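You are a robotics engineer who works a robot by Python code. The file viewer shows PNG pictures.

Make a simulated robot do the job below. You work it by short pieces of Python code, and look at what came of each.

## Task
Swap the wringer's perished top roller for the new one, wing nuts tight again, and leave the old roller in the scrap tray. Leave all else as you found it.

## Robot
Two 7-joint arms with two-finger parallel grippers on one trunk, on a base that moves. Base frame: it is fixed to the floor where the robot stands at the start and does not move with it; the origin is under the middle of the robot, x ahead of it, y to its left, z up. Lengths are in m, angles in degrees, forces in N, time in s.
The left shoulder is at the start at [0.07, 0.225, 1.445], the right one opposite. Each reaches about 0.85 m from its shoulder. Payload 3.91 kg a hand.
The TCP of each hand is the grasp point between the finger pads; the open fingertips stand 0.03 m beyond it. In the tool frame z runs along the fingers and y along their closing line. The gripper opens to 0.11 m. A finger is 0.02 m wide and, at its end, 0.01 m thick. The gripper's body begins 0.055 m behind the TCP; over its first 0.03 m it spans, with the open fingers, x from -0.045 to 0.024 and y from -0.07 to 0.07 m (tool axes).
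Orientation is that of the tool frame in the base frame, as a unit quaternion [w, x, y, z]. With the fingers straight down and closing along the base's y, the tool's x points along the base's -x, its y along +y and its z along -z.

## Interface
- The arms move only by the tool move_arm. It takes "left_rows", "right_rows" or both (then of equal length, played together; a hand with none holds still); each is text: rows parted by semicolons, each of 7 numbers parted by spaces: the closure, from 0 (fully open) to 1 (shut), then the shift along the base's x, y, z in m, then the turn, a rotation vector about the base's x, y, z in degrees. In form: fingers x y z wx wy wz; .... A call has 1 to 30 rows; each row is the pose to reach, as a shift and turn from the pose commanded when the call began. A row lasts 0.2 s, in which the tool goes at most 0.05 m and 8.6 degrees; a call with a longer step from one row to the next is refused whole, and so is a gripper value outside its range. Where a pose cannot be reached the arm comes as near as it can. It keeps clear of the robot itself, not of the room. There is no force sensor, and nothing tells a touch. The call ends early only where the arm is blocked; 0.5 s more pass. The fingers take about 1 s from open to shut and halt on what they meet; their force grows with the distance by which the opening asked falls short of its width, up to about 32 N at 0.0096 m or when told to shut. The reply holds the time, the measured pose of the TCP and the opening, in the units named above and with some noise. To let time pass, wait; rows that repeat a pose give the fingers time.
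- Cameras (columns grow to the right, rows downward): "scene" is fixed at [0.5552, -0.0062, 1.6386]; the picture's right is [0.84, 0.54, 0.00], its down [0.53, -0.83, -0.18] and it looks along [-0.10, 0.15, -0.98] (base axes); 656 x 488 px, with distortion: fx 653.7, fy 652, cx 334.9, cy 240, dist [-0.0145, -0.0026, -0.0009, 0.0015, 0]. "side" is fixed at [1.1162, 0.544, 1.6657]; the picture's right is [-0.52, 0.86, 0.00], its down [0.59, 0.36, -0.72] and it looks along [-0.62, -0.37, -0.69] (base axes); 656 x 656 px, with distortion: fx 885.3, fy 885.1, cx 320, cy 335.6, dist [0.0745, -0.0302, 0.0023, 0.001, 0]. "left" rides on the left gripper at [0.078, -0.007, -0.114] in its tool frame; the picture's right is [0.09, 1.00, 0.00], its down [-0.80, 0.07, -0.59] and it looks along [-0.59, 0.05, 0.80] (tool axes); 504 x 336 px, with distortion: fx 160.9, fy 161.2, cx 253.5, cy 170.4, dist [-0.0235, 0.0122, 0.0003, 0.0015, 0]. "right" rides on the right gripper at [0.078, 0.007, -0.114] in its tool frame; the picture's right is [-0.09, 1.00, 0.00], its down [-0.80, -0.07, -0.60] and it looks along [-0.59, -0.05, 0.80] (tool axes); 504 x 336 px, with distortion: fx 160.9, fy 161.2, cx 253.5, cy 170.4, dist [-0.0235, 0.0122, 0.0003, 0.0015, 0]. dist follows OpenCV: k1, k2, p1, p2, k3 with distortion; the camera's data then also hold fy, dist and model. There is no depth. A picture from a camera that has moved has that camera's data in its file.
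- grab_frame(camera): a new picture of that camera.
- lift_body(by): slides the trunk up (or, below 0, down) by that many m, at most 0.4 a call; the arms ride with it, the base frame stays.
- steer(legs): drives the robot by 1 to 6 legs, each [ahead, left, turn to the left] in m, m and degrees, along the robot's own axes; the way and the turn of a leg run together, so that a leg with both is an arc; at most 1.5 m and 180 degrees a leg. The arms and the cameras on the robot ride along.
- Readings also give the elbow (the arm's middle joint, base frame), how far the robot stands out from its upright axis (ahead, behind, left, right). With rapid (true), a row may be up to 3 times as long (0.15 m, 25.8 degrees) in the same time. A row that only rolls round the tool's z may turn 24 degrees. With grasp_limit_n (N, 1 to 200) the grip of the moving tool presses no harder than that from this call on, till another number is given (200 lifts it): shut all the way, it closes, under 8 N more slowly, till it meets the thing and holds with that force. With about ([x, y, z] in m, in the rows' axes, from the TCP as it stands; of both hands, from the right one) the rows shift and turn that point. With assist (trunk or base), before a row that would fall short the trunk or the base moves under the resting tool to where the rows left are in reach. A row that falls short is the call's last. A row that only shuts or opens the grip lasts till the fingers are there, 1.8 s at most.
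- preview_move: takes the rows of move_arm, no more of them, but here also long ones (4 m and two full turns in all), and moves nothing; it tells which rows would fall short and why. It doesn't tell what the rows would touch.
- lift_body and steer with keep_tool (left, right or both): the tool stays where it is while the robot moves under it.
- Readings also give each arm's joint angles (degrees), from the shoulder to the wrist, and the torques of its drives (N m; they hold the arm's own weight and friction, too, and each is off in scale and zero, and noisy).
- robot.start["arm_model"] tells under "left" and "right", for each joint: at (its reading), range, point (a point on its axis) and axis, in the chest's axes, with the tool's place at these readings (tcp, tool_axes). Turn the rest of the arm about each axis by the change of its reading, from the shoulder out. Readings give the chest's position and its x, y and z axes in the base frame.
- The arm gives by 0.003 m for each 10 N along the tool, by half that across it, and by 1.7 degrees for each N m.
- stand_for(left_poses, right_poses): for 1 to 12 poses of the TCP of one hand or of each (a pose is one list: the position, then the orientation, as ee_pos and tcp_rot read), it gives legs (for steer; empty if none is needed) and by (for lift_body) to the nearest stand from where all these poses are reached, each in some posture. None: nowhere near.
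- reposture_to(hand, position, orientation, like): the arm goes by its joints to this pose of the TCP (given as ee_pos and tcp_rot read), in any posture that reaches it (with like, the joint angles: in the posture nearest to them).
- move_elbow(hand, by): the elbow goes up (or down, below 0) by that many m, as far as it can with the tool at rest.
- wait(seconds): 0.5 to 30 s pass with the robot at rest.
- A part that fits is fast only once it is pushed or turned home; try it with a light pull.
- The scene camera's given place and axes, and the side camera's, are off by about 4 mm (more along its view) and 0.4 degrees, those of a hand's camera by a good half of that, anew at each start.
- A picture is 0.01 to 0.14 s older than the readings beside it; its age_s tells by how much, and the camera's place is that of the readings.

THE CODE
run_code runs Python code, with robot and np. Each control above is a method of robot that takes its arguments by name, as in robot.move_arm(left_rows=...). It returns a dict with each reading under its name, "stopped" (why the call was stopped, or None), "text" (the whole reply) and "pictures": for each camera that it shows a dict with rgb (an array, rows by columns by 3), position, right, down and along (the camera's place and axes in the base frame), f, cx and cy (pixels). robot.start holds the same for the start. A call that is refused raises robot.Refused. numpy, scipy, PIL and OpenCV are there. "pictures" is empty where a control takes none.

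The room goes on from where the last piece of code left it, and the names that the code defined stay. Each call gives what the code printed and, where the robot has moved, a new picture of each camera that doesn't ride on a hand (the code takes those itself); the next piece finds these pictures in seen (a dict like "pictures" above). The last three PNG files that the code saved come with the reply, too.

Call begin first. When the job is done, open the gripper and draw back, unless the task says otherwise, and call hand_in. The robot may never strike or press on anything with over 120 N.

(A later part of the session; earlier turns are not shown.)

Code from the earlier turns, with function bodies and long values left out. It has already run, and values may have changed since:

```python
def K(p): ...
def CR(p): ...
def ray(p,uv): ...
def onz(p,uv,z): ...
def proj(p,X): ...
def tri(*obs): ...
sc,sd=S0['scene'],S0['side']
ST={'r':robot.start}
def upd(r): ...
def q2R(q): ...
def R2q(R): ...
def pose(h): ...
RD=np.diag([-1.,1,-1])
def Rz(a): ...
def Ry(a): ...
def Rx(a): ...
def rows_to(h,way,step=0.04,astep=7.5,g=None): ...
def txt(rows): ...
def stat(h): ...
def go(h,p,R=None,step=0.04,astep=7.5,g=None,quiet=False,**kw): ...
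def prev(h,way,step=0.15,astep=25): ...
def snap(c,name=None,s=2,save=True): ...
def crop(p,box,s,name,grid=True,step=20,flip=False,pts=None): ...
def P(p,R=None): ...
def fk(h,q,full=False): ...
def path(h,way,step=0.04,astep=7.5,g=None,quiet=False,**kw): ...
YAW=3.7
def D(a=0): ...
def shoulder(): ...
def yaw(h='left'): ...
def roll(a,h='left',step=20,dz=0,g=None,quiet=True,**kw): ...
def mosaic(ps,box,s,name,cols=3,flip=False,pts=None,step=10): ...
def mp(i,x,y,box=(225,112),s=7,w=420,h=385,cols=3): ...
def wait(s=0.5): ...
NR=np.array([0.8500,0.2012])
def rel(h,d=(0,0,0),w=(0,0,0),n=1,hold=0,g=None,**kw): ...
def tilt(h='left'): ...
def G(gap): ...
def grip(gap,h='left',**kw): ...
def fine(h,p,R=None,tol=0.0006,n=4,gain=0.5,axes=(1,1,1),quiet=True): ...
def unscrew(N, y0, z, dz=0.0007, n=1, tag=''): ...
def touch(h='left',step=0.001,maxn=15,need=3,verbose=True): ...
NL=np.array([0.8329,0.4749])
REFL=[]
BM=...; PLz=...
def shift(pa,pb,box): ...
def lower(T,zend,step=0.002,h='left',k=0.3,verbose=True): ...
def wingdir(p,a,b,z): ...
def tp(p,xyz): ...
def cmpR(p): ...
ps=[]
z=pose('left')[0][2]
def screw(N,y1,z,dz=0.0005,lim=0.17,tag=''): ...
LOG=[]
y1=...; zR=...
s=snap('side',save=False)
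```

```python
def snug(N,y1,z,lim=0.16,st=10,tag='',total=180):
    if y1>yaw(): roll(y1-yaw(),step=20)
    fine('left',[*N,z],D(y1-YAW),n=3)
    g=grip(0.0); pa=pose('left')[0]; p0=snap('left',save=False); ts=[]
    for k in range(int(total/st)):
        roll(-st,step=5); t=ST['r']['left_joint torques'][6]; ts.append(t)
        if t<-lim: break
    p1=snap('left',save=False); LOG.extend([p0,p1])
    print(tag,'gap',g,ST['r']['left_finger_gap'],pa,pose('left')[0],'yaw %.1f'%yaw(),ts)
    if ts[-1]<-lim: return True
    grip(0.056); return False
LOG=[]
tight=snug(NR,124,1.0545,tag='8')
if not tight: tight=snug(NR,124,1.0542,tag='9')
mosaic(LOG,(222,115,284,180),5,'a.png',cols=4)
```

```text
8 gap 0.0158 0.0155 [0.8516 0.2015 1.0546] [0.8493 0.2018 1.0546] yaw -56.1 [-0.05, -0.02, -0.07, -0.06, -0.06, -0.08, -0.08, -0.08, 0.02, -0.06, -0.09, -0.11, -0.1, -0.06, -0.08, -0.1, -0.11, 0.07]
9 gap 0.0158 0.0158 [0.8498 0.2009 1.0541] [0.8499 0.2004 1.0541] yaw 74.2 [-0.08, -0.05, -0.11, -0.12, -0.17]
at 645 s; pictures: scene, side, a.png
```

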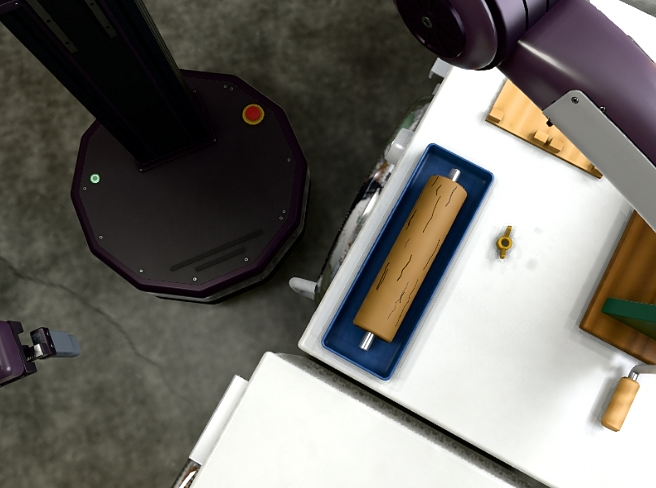

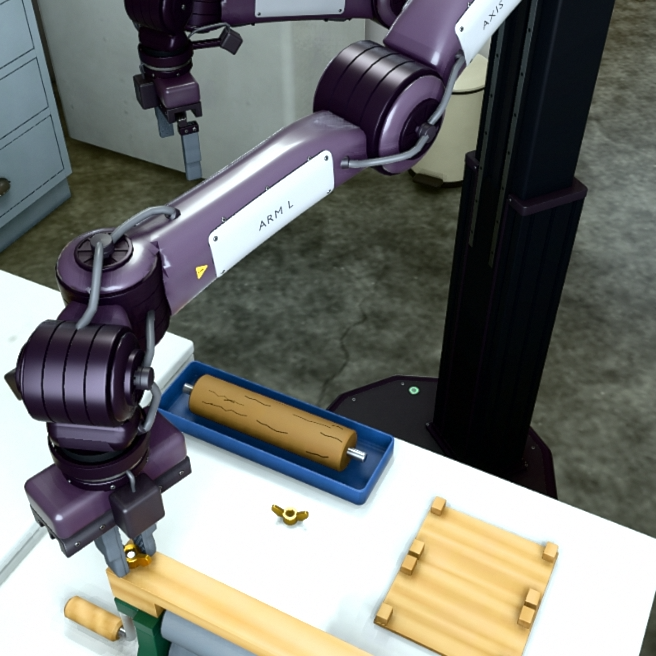

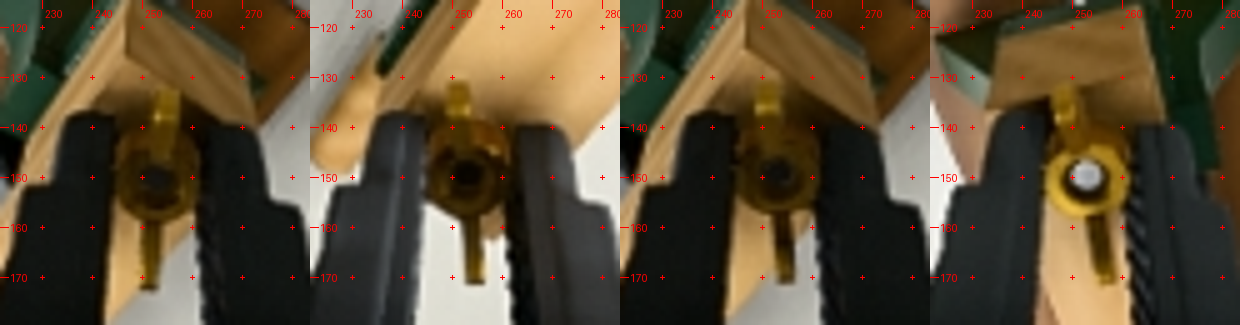

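```python
ps=[]
for k in range(14):
    roll(-3); r=ST['r']; t=r['left_joint torques'][6]
    print(round(yaw(),1),pose('left')[0],r['left_finger_gap'],r['left_joint torques'])
    if k%2==1 or t<-0.38: ps.append(snap('left',save=False))
    if t<-0.38: break
mosaic(ps,(222,115,284,180),5,'a.png',cols=4)
```

```text
71.4 [0.8498 0.2004 1.0541] 0.0158 [17.15, 4.52, -0.4, 7.26, -0.1, -0.62, -0.18]
68.4 [0.8493 0.2025 1.0547] 0.0158 [16.72, 4.89, -0.54, 7.02, -0.1, -0.63, -0.18]
65.7 [0.8492 0.2025 1.0547] 0.0158 [18.04, 5.5, -0.66, 7.73, -0.15, -0.57, -0.21]
62.5 [0.8492 0.2024 1.0547] 0.0158 [18.43, 4.6, -0.87, 8.15, -0.3, -0.49, -0.22]
59.2 [0.8492 0.2023 1.0547] 0.0158 [17.54, 4.86, -0.71, 7.83, 0.05, -0.48, -0.21]
56.5 [0.8492 0.2023 1.0547] 0.0158 [17.2, 5.93, -0.32, 7.79, -0.08, -0.69, -0.22]
53.3 [0.8492 0.2023 1.0547] 0.0158 [18.25, 6.76, -0.09, 7.46, -0.06, -0.46, -0.25]
50.4 [0.8491 0.2024 1.0547] 0.0159 [17.22, 5.88, -0.1, 8.01, -0.07, -0.43, -0.25]
47.5 [0.8492 0.2025 1.0547] 0.0158 [17.55, 6.85, -0.31, 8.12, -0.04, -0.36, -0.19]
44.4 [0.8494 0.2027 1.0547] 0.0158 [17.6, 7.34, 0.04, 8.0, -0.03, -0.35, -0.19]
41.3 [0.8495 0.2028 1.0547] 0.0158 [17.55, 7.57, 0.06, 8.17, -0.07, -0.23, -0.27]
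38.5 [0.8495 0.2028 1.0547] 0.0158 [18.15, 6.14, -0.21, 7.56, -0.17, -0.37, -0.25]
35.4 [0.8495 0.2028 1.0547] 0.0159 [16.7, 6.09, -0.01, 7.75, -0.15, -0.81, -0.25]
32.8 [0.8494 0.2028 1.0547] 0.0159 [15.8, 5.97, -0.13, 7.21, -0.21, -0.82, -0.31]
at 652 s; pictures: scene, side, a.png
```

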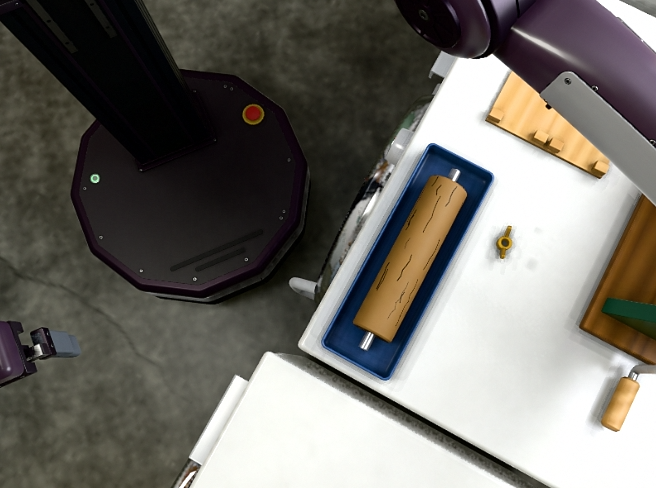

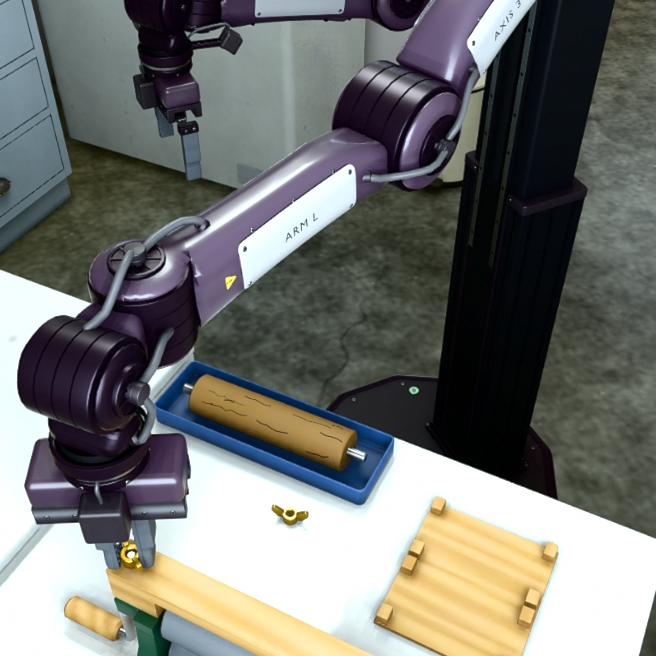

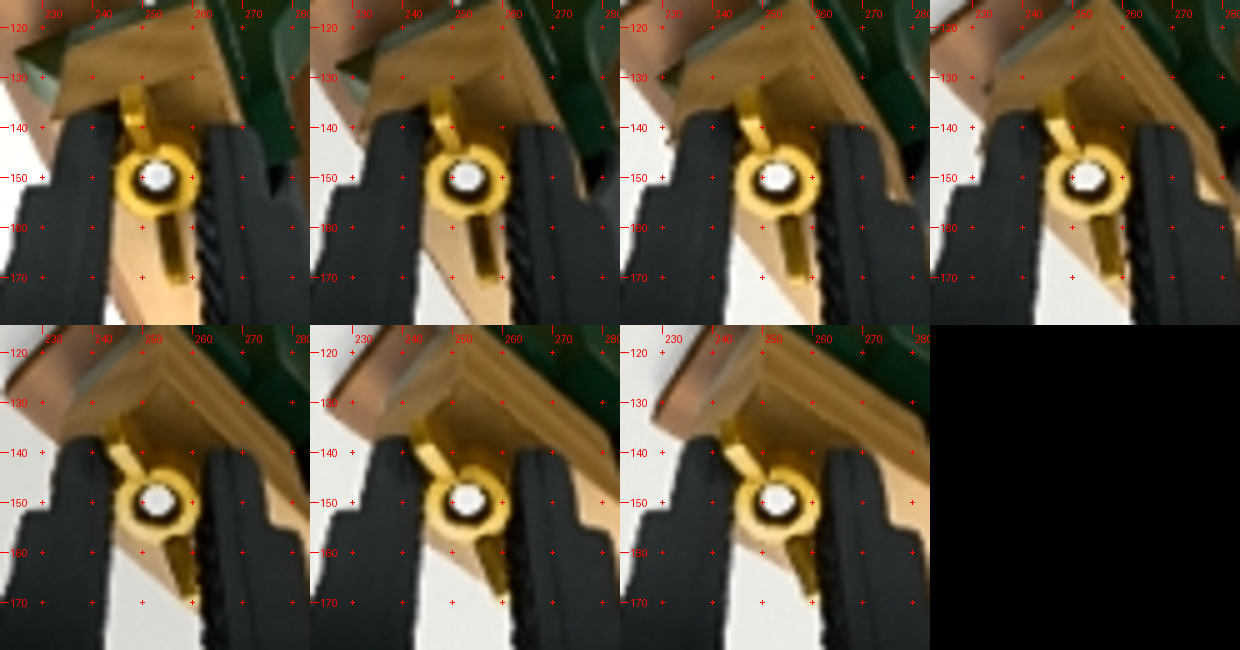

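```python
ps=[]
for k in range(8):
    roll(-3); r=ST['r']; t=r['left_joint torques'][6]
    print(round(yaw(),1),pose('left')[0],r['left_finger_gap'],r['left_joint torques'])
    if t<-0.37: break
ps.append(snap('left',save=False))
roll(2); grip(0.056); ps.append(snap('left',save=False))
rel('left',(0,0,0.03),n=4,hold=1)
roll(95-yaw(),step=15)
go('left',[0.80,0.25,1.085],D(95),step=0.03)
s=snap('side','Rdone',save=False)
mosaic(ps,(222,115,284,180),5,'a.png',cols=4)
mosaic([sd,s],(100,525,175,625),6,'b.png',cols=2)
```

```text
29.4 [0.8494 0.2027 1.0547] 0.0159 [16.12, 5.23, 0.14, 7.27, -0.21, -0.61, -0.3]
26.6 [0.8494 0.2026 1.0547] 0.0159 [18.16, 5.23, -0.08, 7.43, -0.4, -0.59, -0.31]
23.4 [0.8494 0.2026 1.0547] 0.0159 [17.6, 5.62, 0.09, 8.09, -0.34, -0.7, -0.3]
20.5 [0.8494 0.2027 1.0547] 0.0159 [17.18, 5.68, 0.0, 8.26, -0.33, -0.66, -0.32]
17.6 [0.8493 0.2027 1.0547] 0.0159 [16.6, 6.29, 0.09, 7.92, -0.25, -0.85, -0.3]
14.6 [0.8493 0.2027 1.0547] 0.0159 [16.18, 6.38, 0.21, 7.59, -0.24, -0.91, -0.33]
11.7 [0.8493 0.2027 1.0547] 0.0159 [15.35, 5.91, 0.3, 7.22, -0.27, -0.79, -0.37]
8.7 [0.8493 0.2027 1.0547] 0.0159 [16.33, 6.96, -0.01, 7.65, -0.29, -0.76, -0.37]
left t 662.7 pos [0.7991 0.2498 1.0838] z [-0.     0.006 -1.   ] y [-0.989 -0.148 -0.   ] gap 0.056 
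   q [37.5, 21.2, 5.5, 57.7, 58.2, -105.3, 58.0] tq [16.52, 8.21, 1.35, 7.2, -0.05, -0.05, 0.0] stopped None
at 663 s; pictures: scene, side, a.png, b.png
```

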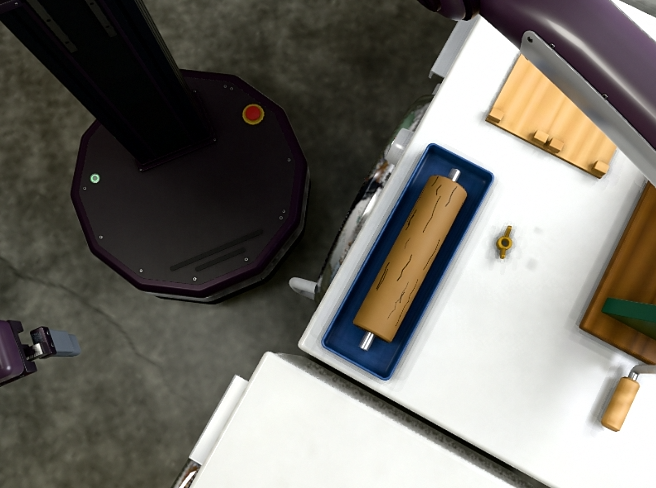

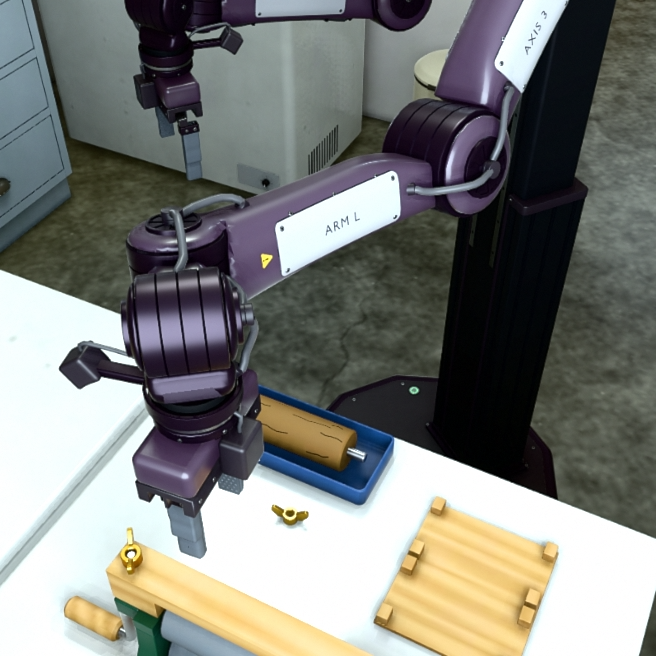

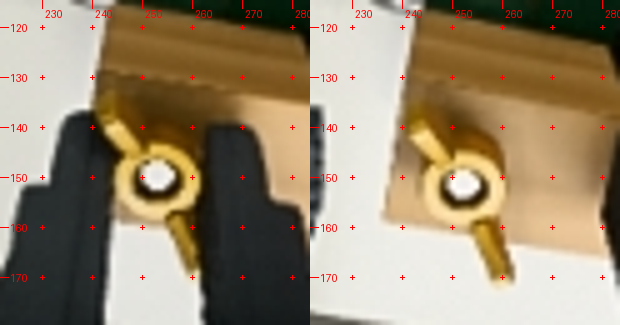

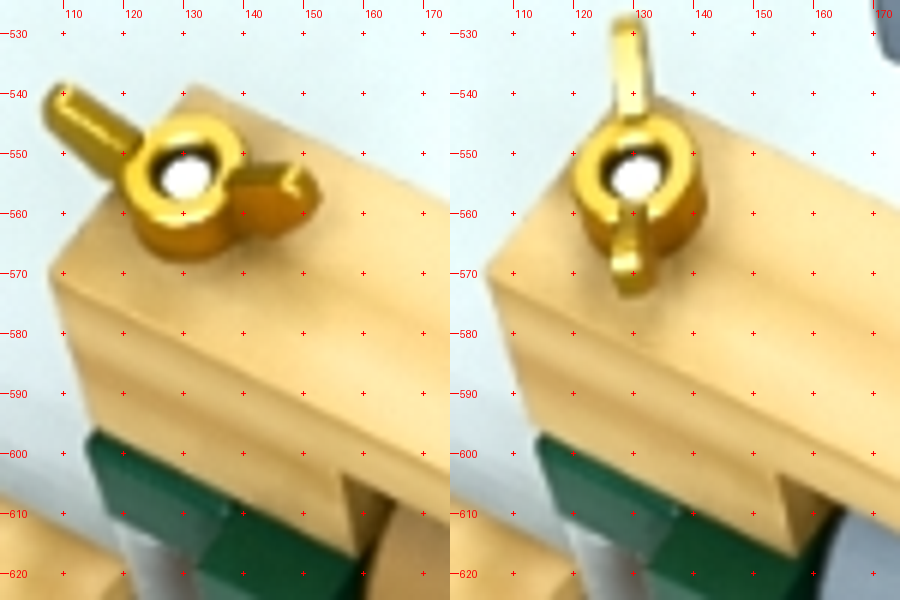

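```python
grip(0.032)
RP=D(106.5-YAW)
way=[([0.76,0.24,1.06],RP),([0.70,0.23,0.99],RP),([*PLz[:2],0.94],RP),([*PLz[:2],0.91],RP)]
path('left',way,step=0.03)
fine('left',[*PLz[:2],0.91],RP,n=2)
go('left',[*PLz[:2],0.886],RP,step=0.006)
fine('left',[*PLz[:2],0.8822],RP,quiet=False); wait()
p=snap('left',save=False)
mosaic([p,REFL[2]],(225,120,285,180),8,'a.png',cols=2)
```

```text
left t 666.6 pos [0.6488 0.2252 0.91  ] z [-0.003  0.002 -1.   ] y [-0.958 -0.285  0.002] gap 0.032 
   q [14.2, -3.5, 22.3, 73.2, 61.3, -80.2, 59.0] tq [10.3, 3.07, -1.49, 7.81, 0.13, 0.07, 0.0] stopped None
left t 669.6 pos [0.6513 0.2226 0.8868] z [-0.001 -0.004 -1.   ] y [-0.958 -0.285  0.002] gap 0.032 
   q [16.5, -6.4, 28.8, 69.0, 54.9, -74.0, 60.6] tq [10.74, 3.3, -2.2, 7.63, 0.09, 0.03, -0.02] stopped None
left t 671.2 pos [0.6505 0.2239 0.8822] z [ 0.    -0.003 -1.   ] y [-0.958 -0.285  0.   ] gap 0.032 
   q [16.8, -6.6, 29.8, 68.3, 53.9, -73.1, 60.9] tq [11.46, 3.14, -2.22, 6.95, 0.11, 0.07, 0.0] stopped None
at 672 s; pictures: scene, side, a.png
```

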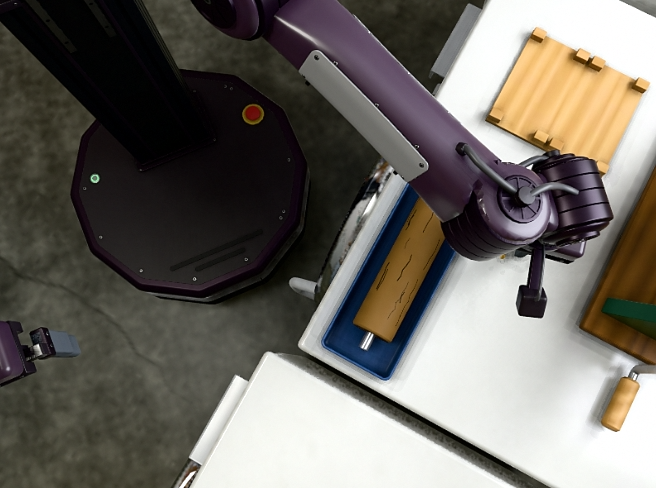

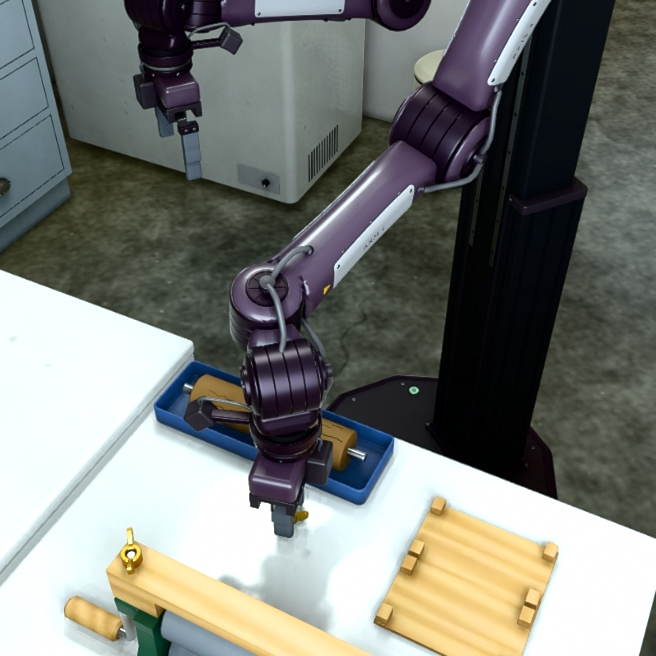

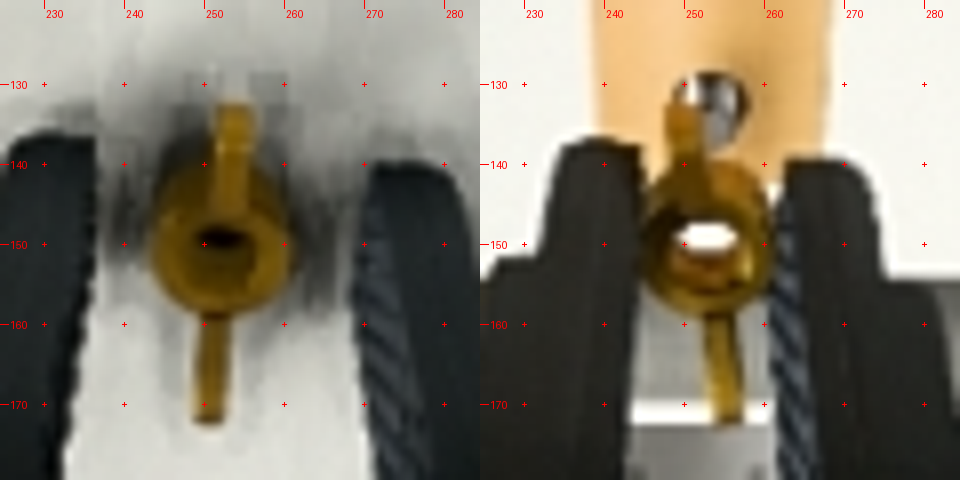

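```python
print(grip(0.0)); stat('left')
rel('left',(0,0,0.03),n=5,hold=1)
RS=D(89.2-YAW)
way=[([*PLz[:2],0.96],RP),([0.72,0.31,1.035],RS),([0.78,0.40,1.085],RS),([*NL,1.085],RS)]
path('left',way,step=0.025)
fine('left',[0.8325,0.4750,1.0851],RS,quiet=False); wait()
p2=snap('left',save=False)
TL=np.array([0.8328,0.4748])
go('left',[*TL,1.068],RS,step=0.005,quiet=True)
fine('left',[*TL,1.0659],RS,n=5,tol=0.0005,quiet=False); wait()
p=snap('left',save=False)
def cmpL(ref,p): return shift(ref,p,(222,96,237,120)),shift(ref,p,(269,100,292,120))
print(cmpL(REFL[2],p2),cmpL(REFL[0],p))
mosaic([p2,REFL[2],p,REFL[0]],(220,100,290,178),6,'a.png',cols=2)
```

```text
0.0158
left t 673.2 pos [0.6506 0.2236 0.8831] z [ 0.007 -0.    -1.   ] y [-0.958 -0.285 -0.007] gap 0.0158 
   q [16.7, -6.7, 29.7, 68.5, 53.8, -72.7, 60.9] tq [11.11, 3.28, -1.94, 7.29, 0.05, 0.04, -0.01] stopped None
left t 679.0 pos [0.8314 0.4764 1.0859] z [-0.003 -0.003 -1.   ] y [-1.     0.013  0.003] gap 0.0158 
   q [41.3, 36.2, 31.5, 40.3, 34.8, -93.6, 42.4] tq [12.84, 12.74, -0.22, 8.38, 0.11, -0.07, -0.04] stopped None
left t 681.4 pos [0.8336 0.4742 1.0838] z [-0.003 -0.003 -1.   ] y [-1.     0.013  0.003] gap 0.0158 
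   q [41.8, 36.3, 31.4, 39.5, 34.5, -93.1, 42.6] tq [12.58, 13.66, 0.16, 8.36, 0.1, -0.06, -0.08] stopped None
left t 685.5 pos [0.8326 0.4758 1.0658] z [-0.003 -0.003 -1.   ] y [-1.     0.013  0.003] gap 0.0158 
   q [42.1, 35.7, 33.2, 36.9, 33.5, -89.8, 43.0] tq [13.11, 13.0, -0.42, 8.07, 0.05, 0.02, -0.02] stopped None
((-0.20000000000000018, 0.0, 0.994), (-0.40000000000000036, 0.1999999999999993, 0.99)) ((-0.5999999999999996, 0.1999999999999993, 0.978), (-0.7999999999999998, 0.40000000000000036, 0.981))
at 686 s; pictures: scene, side, a.png
```

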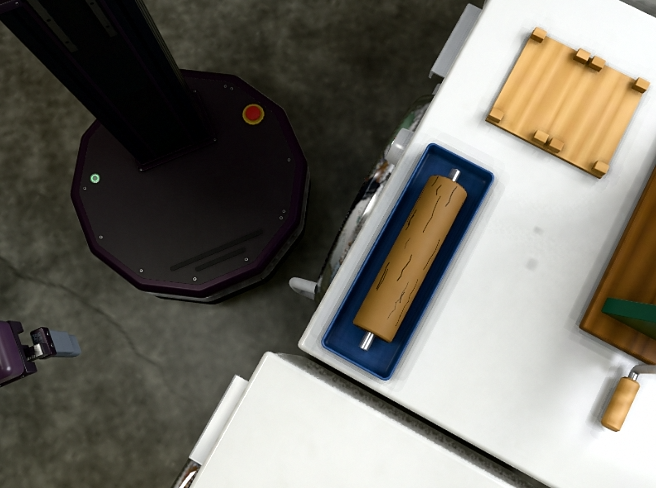

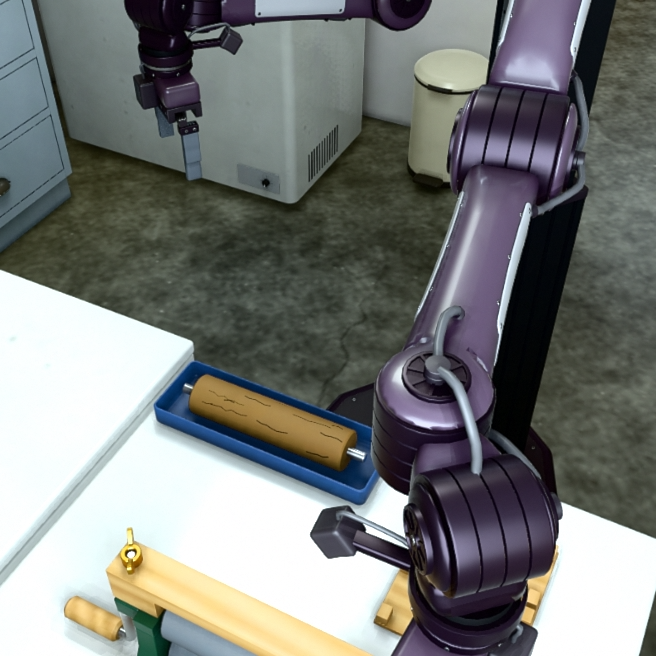

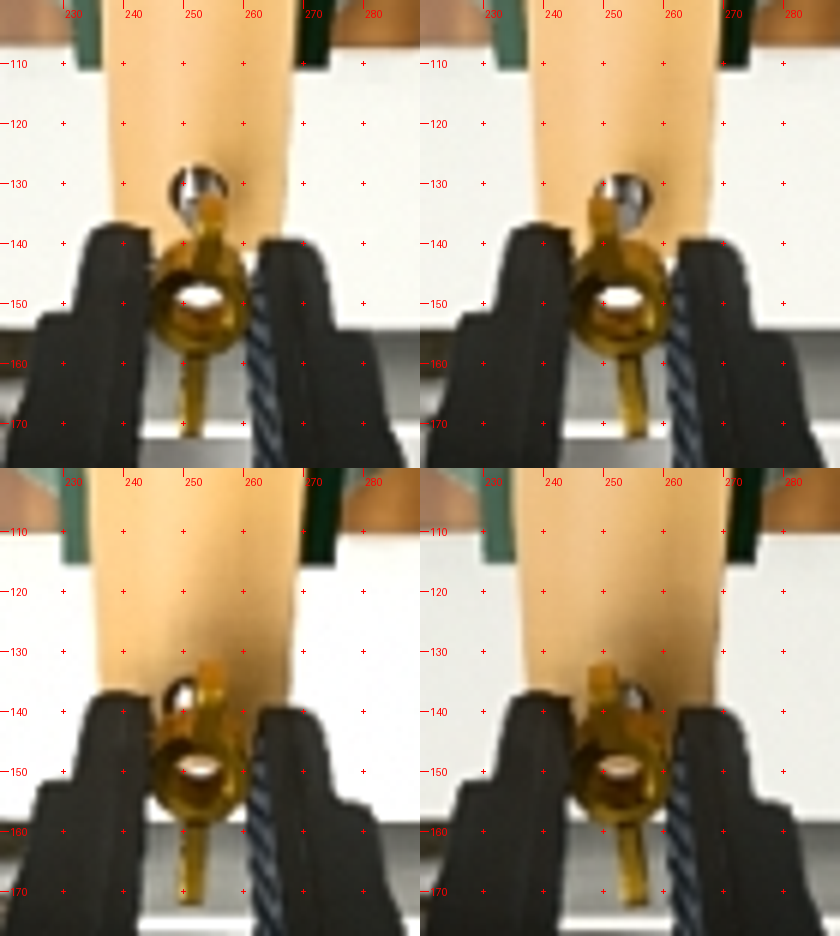

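```python
rel('left',(0.0004,0,-0.001),hold=1)
ok=touch(maxn=14); print(ok); stat('left')
ps=[snap('left',save=False)]
if ok and pose('left')[0][2]<1.0615:
    for k in range(4):
        roll(-45,step=9); r=ST['r']
        print(round(yaw(),1),pose('left')[0],tilt(),r['left_finger_gap'],r['left_joint torques']); ps.append(snap('left',save=False))
    z=pose('left')[0][2]
    for k in range(3):
        rel('left',(0,0,0.002),hold=1); print('pull',round(pose('left')[0][2]-z,4),ST['r']['left_joint torques'])
    ps.append(snap('left',save=False))
mosaic(ps,(222,115,284,180),3.6,'a.png',cols=6)
```

```text
0 [0.8336 0.474  1.0646] [13.37, 13.25, -0.2, 8.37, 0.08, 0.02, -0.04]
   1 [0.8323 0.4751 1.0642] [13.18, 13.13, -0.23, 8.32, 0.09, 0.02, -0.02]
   2 [0.834  0.4743 1.0623] [12.69, 12.95, -0.11, 8.16, 0.04, 0.05, -0.07]
   3 [0.8335 0.475  1.0616] [13.9, 13.85, -0.23, 8.26, -0.07, 0.26, 0.02]
   4 [0.8335 0.4754 1.0612] [13.66, 13.15, -0.28, 7.79, -0.07, 0.12, 0.03]
   5 [0.8329 0.4752 1.06  ] [14.07, 13.67, -0.31, 8.87, -0.05, 0.28, -0.01]
   6 [0.833  0.4751 1.06  ] [13.93, 12.32, -0.71, 7.72, -0.18, 0.05, 0.02]
   7 [0.8329 0.4751 1.06  ] [12.58, 12.1, -0.2, 6.98, -0.14, 0.07, -0.07]
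   8 [0.8329 0.4751 1.06  ] [12.68, 11.18, -0.15, 6.73, -0.3, 0.58, 0.0]
True
left t 691.6 pos [0.8329 0.4751 1.06  ] z [-0.004 -0.001 -1.   ] y [-1.     0.011  0.004] gap 0.0158 
   q [43.5, 36.1, 33.6, 33.7, 32.1, -87.5, 44.0] tq [12.68, 11.18, -0.15, 6.73, -0.3, 0.58, 0.0] stopped None
44.7 [0.8329 0.475  1.0598] [-0.09  0.21] 0.0157 [12.42, 11.94, 0.07, 7.22, -0.23, 0.66, -0.05]
-0.3 [0.8331 0.4749 1.0596] [-0.23  0.12] 0.0157 [11.7, 12.7, 0.1, 7.38, -0.21, 0.94, -0.1]
-45.4 [0.8331 0.4733 1.0591] [-0.17  0.19] 0.0157 [11.44, 13.63, 0.37, 6.92, 0.0, 0.9, -0.08]
-90.6 [0.8329 0.4733 1.0589] [-0.08 -0.08] 0.0157 [11.85, 13.35, 1.38, 7.33, 0.28, 0.99, -0.08]
pull 0.0 [12.03, 14.6, 1.78, 8.93, 0.32, 0.82, -0.02]
pull 0.0 [13.66, 15.25, 1.85, 10.03, 0.25, 0.8, -0.02]
pull 0.0001 [15.15, 15.84, 1.72, 10.92, 0.06, 0.72, -0.02]
at 699 s; pictures: scene, side, a.png
```

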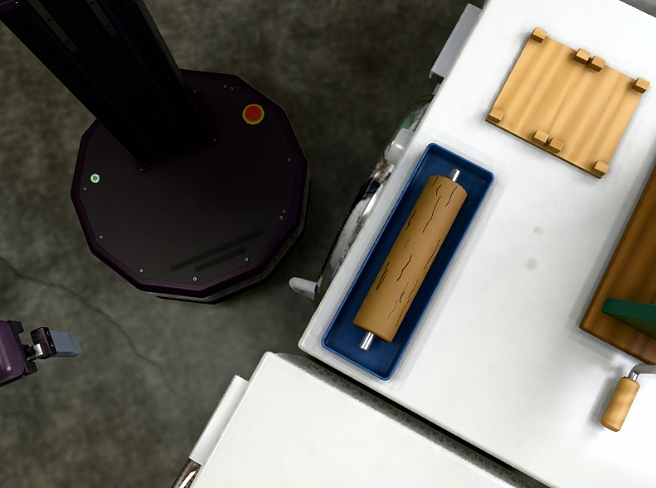

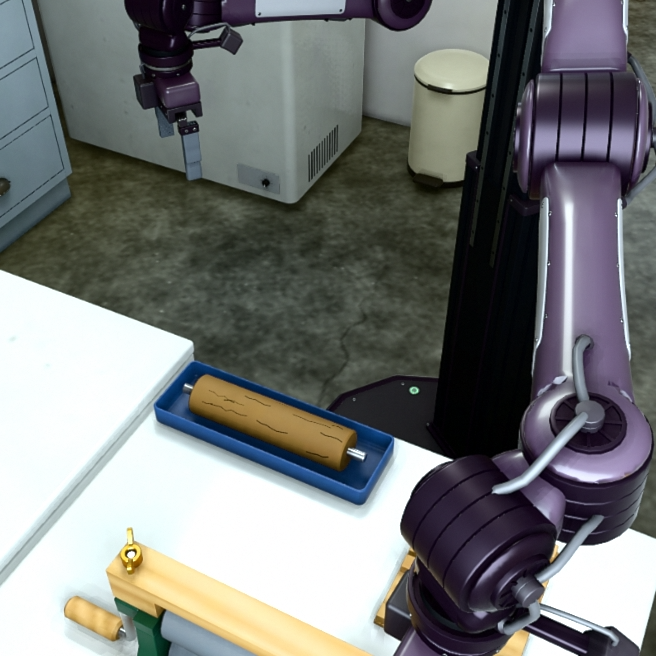

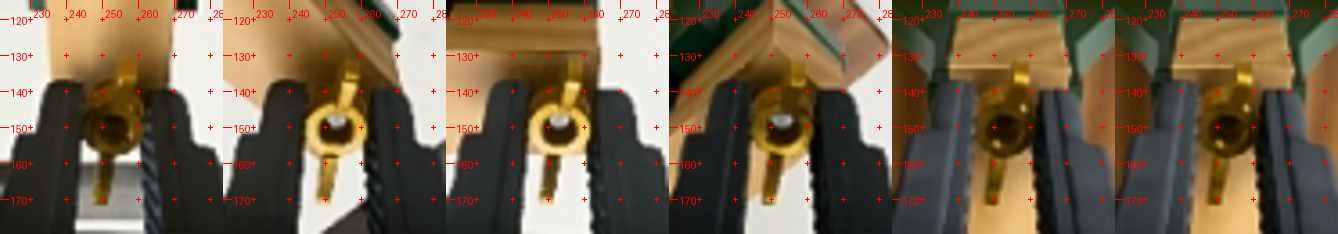

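```python
rel('left',(0,0,-0.004),hold=1)
grip(0.056)
LOG=[];zL=1.0580;y1=83
for k in range(5):
    tight=screw(NL,y1,zL,tag=str(k+2)); zL-=0.0005; y1+=1.5
    if tight: break
mosaic(LOG,(222,115,284,180),3.6,'a.png',cols=6)
```

```text
2 gap 0.0158 0.0158 [0.8337 0.4734 1.059 ] [0.8328 0.4754 1.0569] yaw -97.1 [-0.08, -0.11, -0.09, -0.05, -0.1, -0.11]
3 gap 0.0158 0.0158 [0.8333 0.4744 1.0561] [0.8331 0.4736 1.056 ] yaw -95.8 [-0.07, -0.06, -0.06, -0.06, -0.06, -0.1]
4 gap 0.0157 0.0157 [0.8324 0.4742 1.0561] [0.8332 0.4756 1.0549] yaw -94.1 [0.02, 0.0, -0.1, -0.09, -0.09, -0.08]
5 gap 0.016 0.016 [0.833  0.4758 1.0566] [0.8327 0.4741 1.0552] yaw -92.3 [-0.05, -0.04, -0.09, -0.11, -0.07, -0.07]
6 gap 0.0158 0.0158 [0.8326 0.4748 1.0565] [0.8328 0.4748 1.0566] yaw -90.8 [-0.07, -0.09, -0.09, -0.09, -0.1, -0.1]
at 768 s; pictures: scene, side, a.png
```

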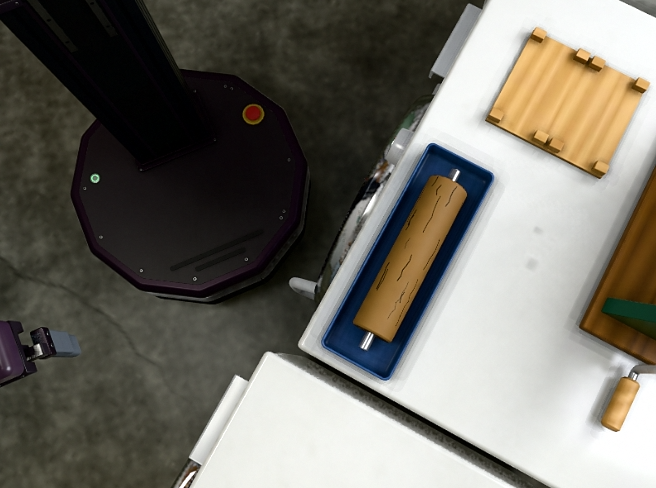

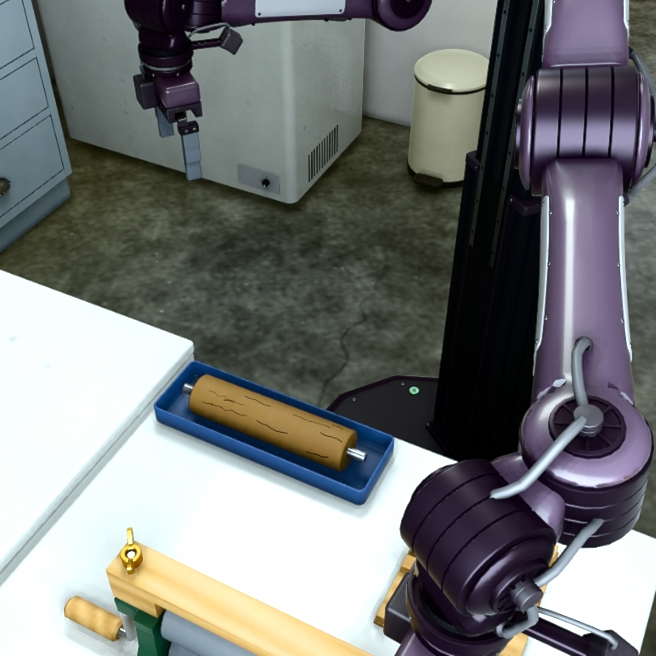

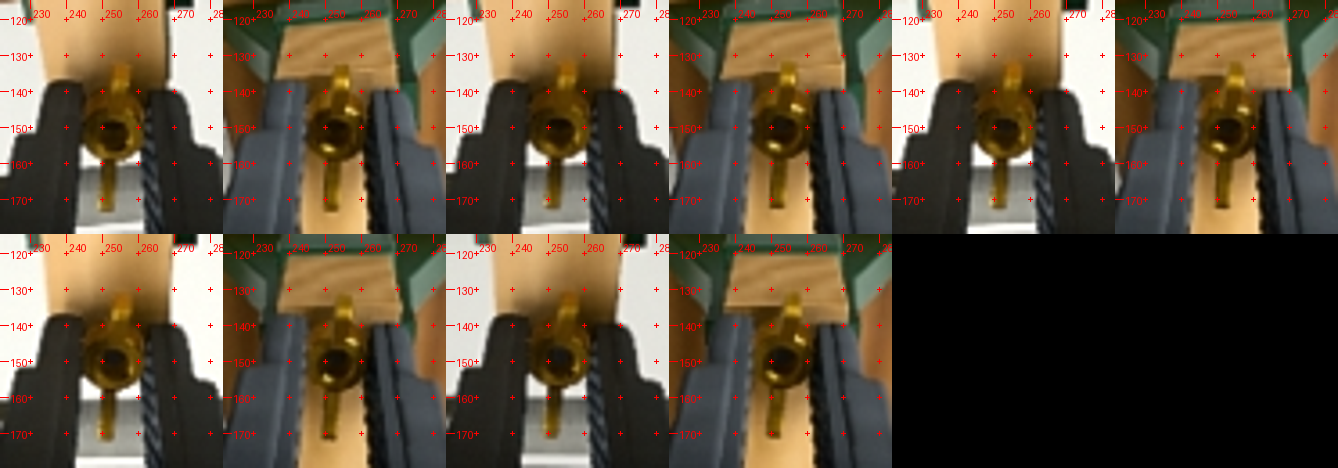

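```python
LOG=[]
tight=snug(NL,84,1.055,tag='7',st=15)
if not tight: tight=snug(NL,85,1.0545,tag='8',total=120)
if not tight: tight=snug(NL,146,1.0542,tag='9')
mosaic(LOG,(222,115,284,180),3.6,'a.png',cols=6)
```

```text
7 gap 0.0159 0.0154 [0.8337 0.4749 1.0548] [0.8318 0.4742 1.0538] yaw -96.0 [-0.05, -0.09, -0.06, -0.08, -0.08, -0.08, -0.03, -0.04, -0.08, -0.08, 0.02, 0.01]
8 gap 0.0157 0.0157 [0.833  0.4759 1.0541] [0.8329 0.4731 1.0542] yaw -35.3 [-0.09, -0.08, -0.07, -0.09, -0.07, -0.06, -0.08, -0.1, -0.1, -0.06, -0.08, -0.11]
9 gap 0.0156 0.0156 [0.8349 0.4734 1.0535] [0.8312 0.4732 1.0524] yaw 55.9 [-0.09, -0.06, -0.07, -0.08, -0.06, -0.08, -0.08, -0.14, -0.19]
at 818 s; pictures: scene, side, a.png
```

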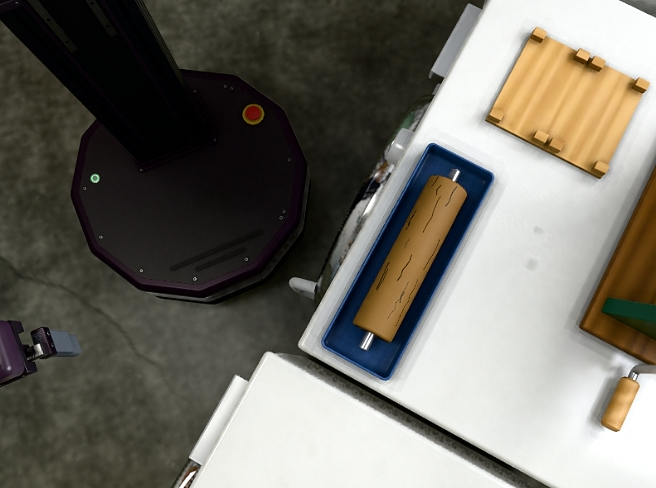

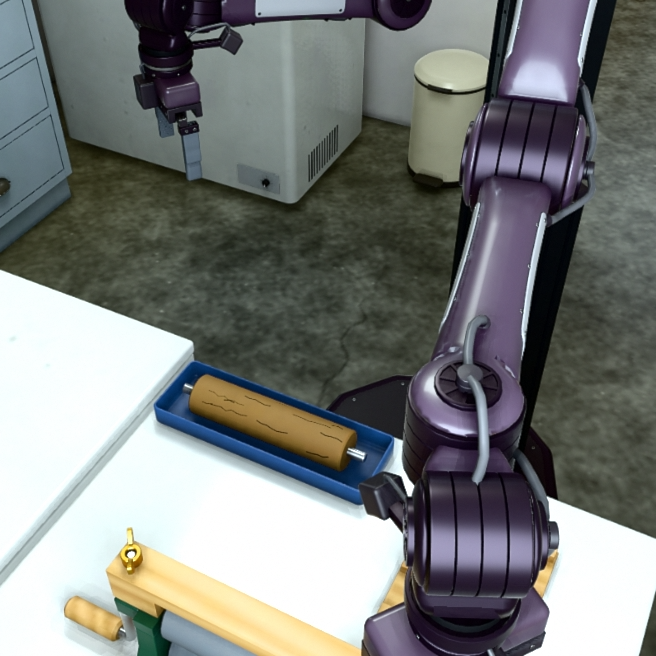

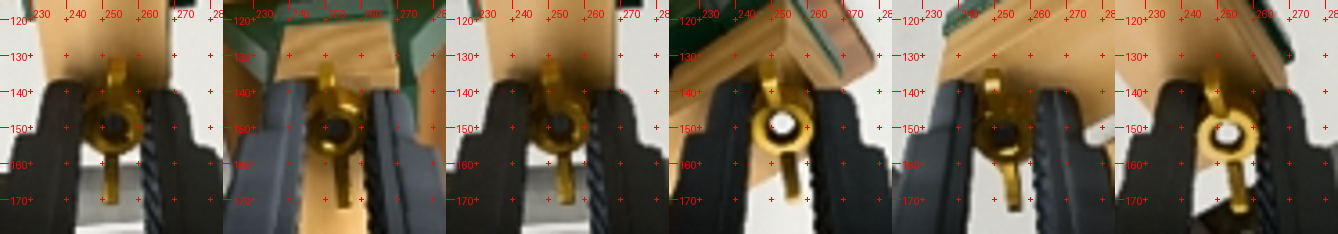

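```python
grip(0.056)
roll(8,step=8); fine('left',[*NL,1.0548],D(64-YAW),quiet=False)
print(grip(0.0))
ps=[snap('left',save=False)];ts=[]
for k in range(34):
    roll(-3); r=ST['r']; t=r['left_joint torques'][6]; ts.append(t)
    if k%3==2: print(round(yaw(),1),pose('left')[0],r['left_finger_gap'],ts[-3:])
    if k%6==5: ps.append(snap('left',save=False))
    if len(ts)>1 and ts[-1]+ts[-2]<-0.73: break
print(round(yaw(),1),ts[-4:])
ps.append(snap('left',save=False))
mosaic(ps,(222,115,284,180),5,'a.png',cols=4)
```

```text
left t 822.0 pos [0.8321 0.474  1.0548] z [ 0.001 -0.002 -1.   ] y [-0.899  0.438 -0.002] gap 0.0558 
   q [38.1, 35.1, 36.5, 40.1, 18.2, -89.7, 31.3] tq [12.24, 13.99, -0.01, 8.21, 0.03, 0.01, -0.04] stopped None
0.0157
55.3 [0.833  0.4741 1.0547] 0.0156 [-0.11, -0.14, -0.18]
46.7 [0.8331 0.4741 1.0547] 0.0156 [-0.2, -0.19, -0.23]
37.4 [0.8329 0.4738 1.0547] 0.0156 [-0.22, -0.21, -0.22]
28.4 [0.8333 0.4747 1.055 ] 0.016 [-0.24, -0.2, -0.14]
19.6 [0.8331 0.4747 1.055 ] 0.0161 [-0.23, -0.22, -0.25]
10.7 [0.8331 0.4746 1.055 ] 0.0161 [-0.25, -0.29, -0.3]
1.7 [0.8332 0.4746 1.055 ] 0.0161 [-0.29, -0.32, -0.32]
-7.3 [0.8331 0.4745 1.0549] 0.0161 [-0.36, -0.32, -0.34]
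-16.3 [0.8331 0.4745 1.0549] 0.0161 [-0.37, -0.34, -0.38]
-19.3 [-0.37, -0.34, -0.38, -0.39]
at 837 s; pictures: scene, side, a.png
```

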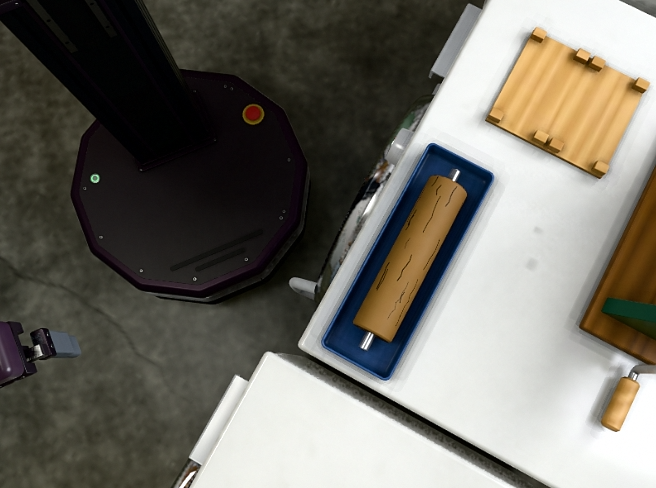

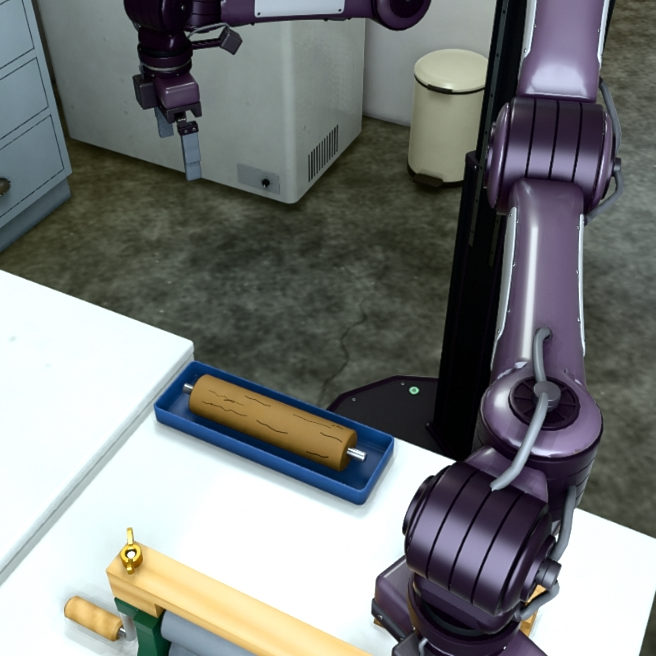

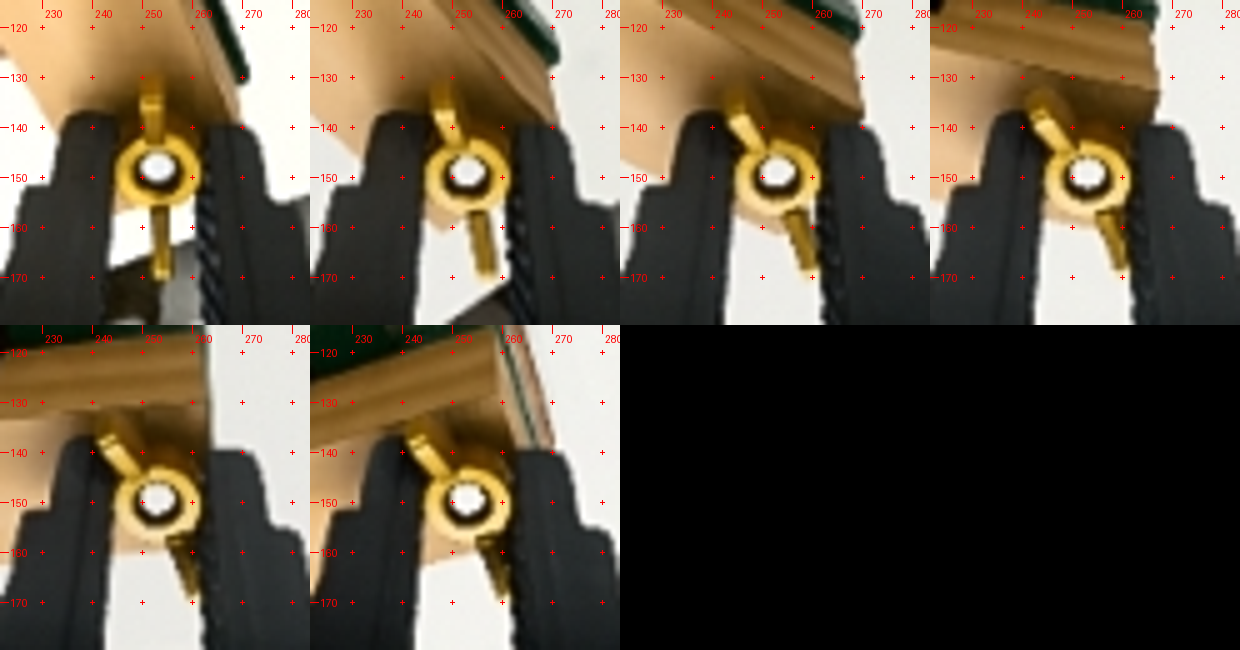

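```python
roll(2); grip(0.056); pL=snap('left',save=False)
rel('left',(0,0,0.032),n=4,hold=1)
roll(70-yaw(),step=15)
path('left',[([*BM,1.088],D(70-YAW)),([*NR,1.087],D(45-YAW))],step=0.03)
go('left',[*NR,1.06],D(45-YAW),step=0.008,quiet=True)
fine('left',[*NR,1.0548],D(45-YAW),quiet=False); wait()
ps=[pL,snap('left',save=False)]
print(grip(0.0)); ts=[]
for k in range(5):
    roll(-2); t=ST['r']['left_joint torques'][6]; ts.append(t)
    if t<-0.22: break
print(round(yaw(),1),ts); ps.append(snap('left',save=False))
roll(1); grip(0.056)
rel('left',(0,0,0.032),n=4,hold=1)
mosaic(ps,(222,115,284,180),5,'a.png',cols=4)
```

```text
left t 845.2 pos [0.8483 0.1999 1.0875] z [ 0.005  0.004 -1.   ] y [-0.706  0.708 -0.   ] gap 0.056 
   q [47.0, 17.5, 13.2, 46.0, 18.4, -95.2, 39.3] tq [18.37, 7.06, 0.42, 8.28, -0.05, 0.03, -0.08] stopped None
left t 848.7 pos [0.8489 0.2019 1.0544] z [-0.004 -0.002 -1.   ] y [-0.707  0.707  0.002] gap 0.056 
   q [48.0, 17.2, 15.1, 39.6, 17.2, -89.9, 39.4] tq [18.07, 6.09, 0.17, 8.32, 0.1, 0.01, -0.05] stopped None
0.0157
35.0 [-0.2, -0.17, -0.15, -0.13, -0.12]
at 856 s; pictures: scene, side, a.png
```

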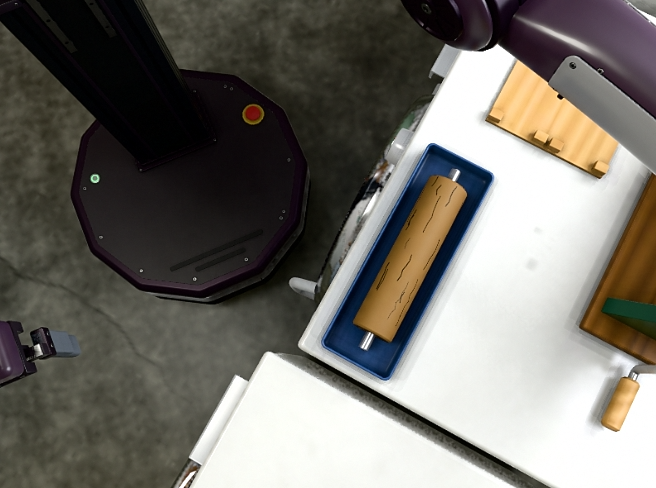

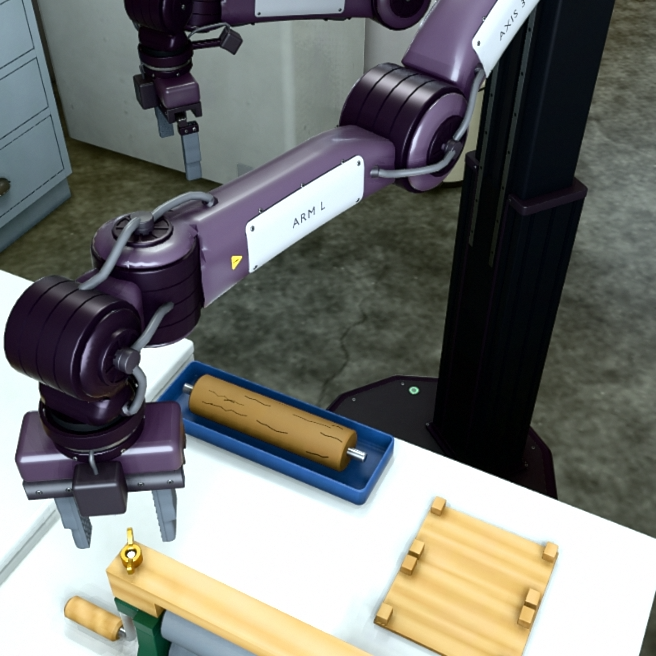

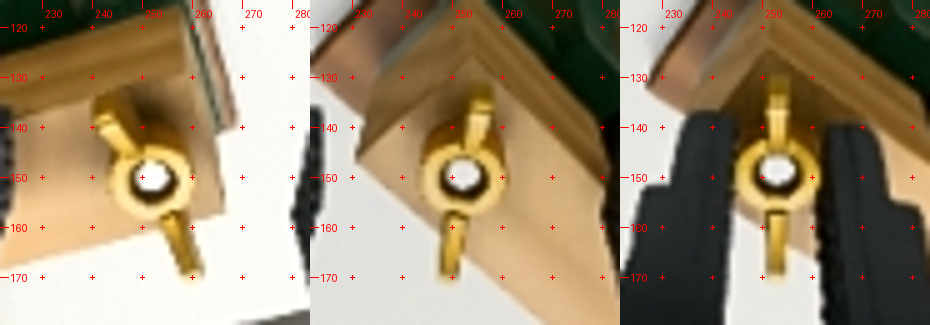

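```python
grip(0.11)
way=[([0.84,0.22,1.11],Ry(-15)@D(10)),([0.76,0.29,1.12],Ry(-35)@RD),([0.68,0.32,1.09],Ry(-50)@RD)]
r=prev('left',way)
if 'every row' in r['text']:
    path('left',way,step=0.03); wait()
    p=snap('left','F1',save=False); crop(p,(120,0,440,180),4,'a.png',flip=True,grid=False)
    s=snap('scene',save=False)
```

```text
every row is in reach
left t 860.6 pos [0.6799 0.3203 1.0913] z [ 0.771 -0.002 -0.637] y [0.004 1.    0.002] gap 0.1097 
   q [-19.0, -5.5, 34.9, 121.2, -7.4, -51.4, 10.2] tq [2.44, 5.25, 1.11, 9.49, 0.35, 0.8, -0.07] stopped None
at 861 s; pictures: scene, side, a.png
```

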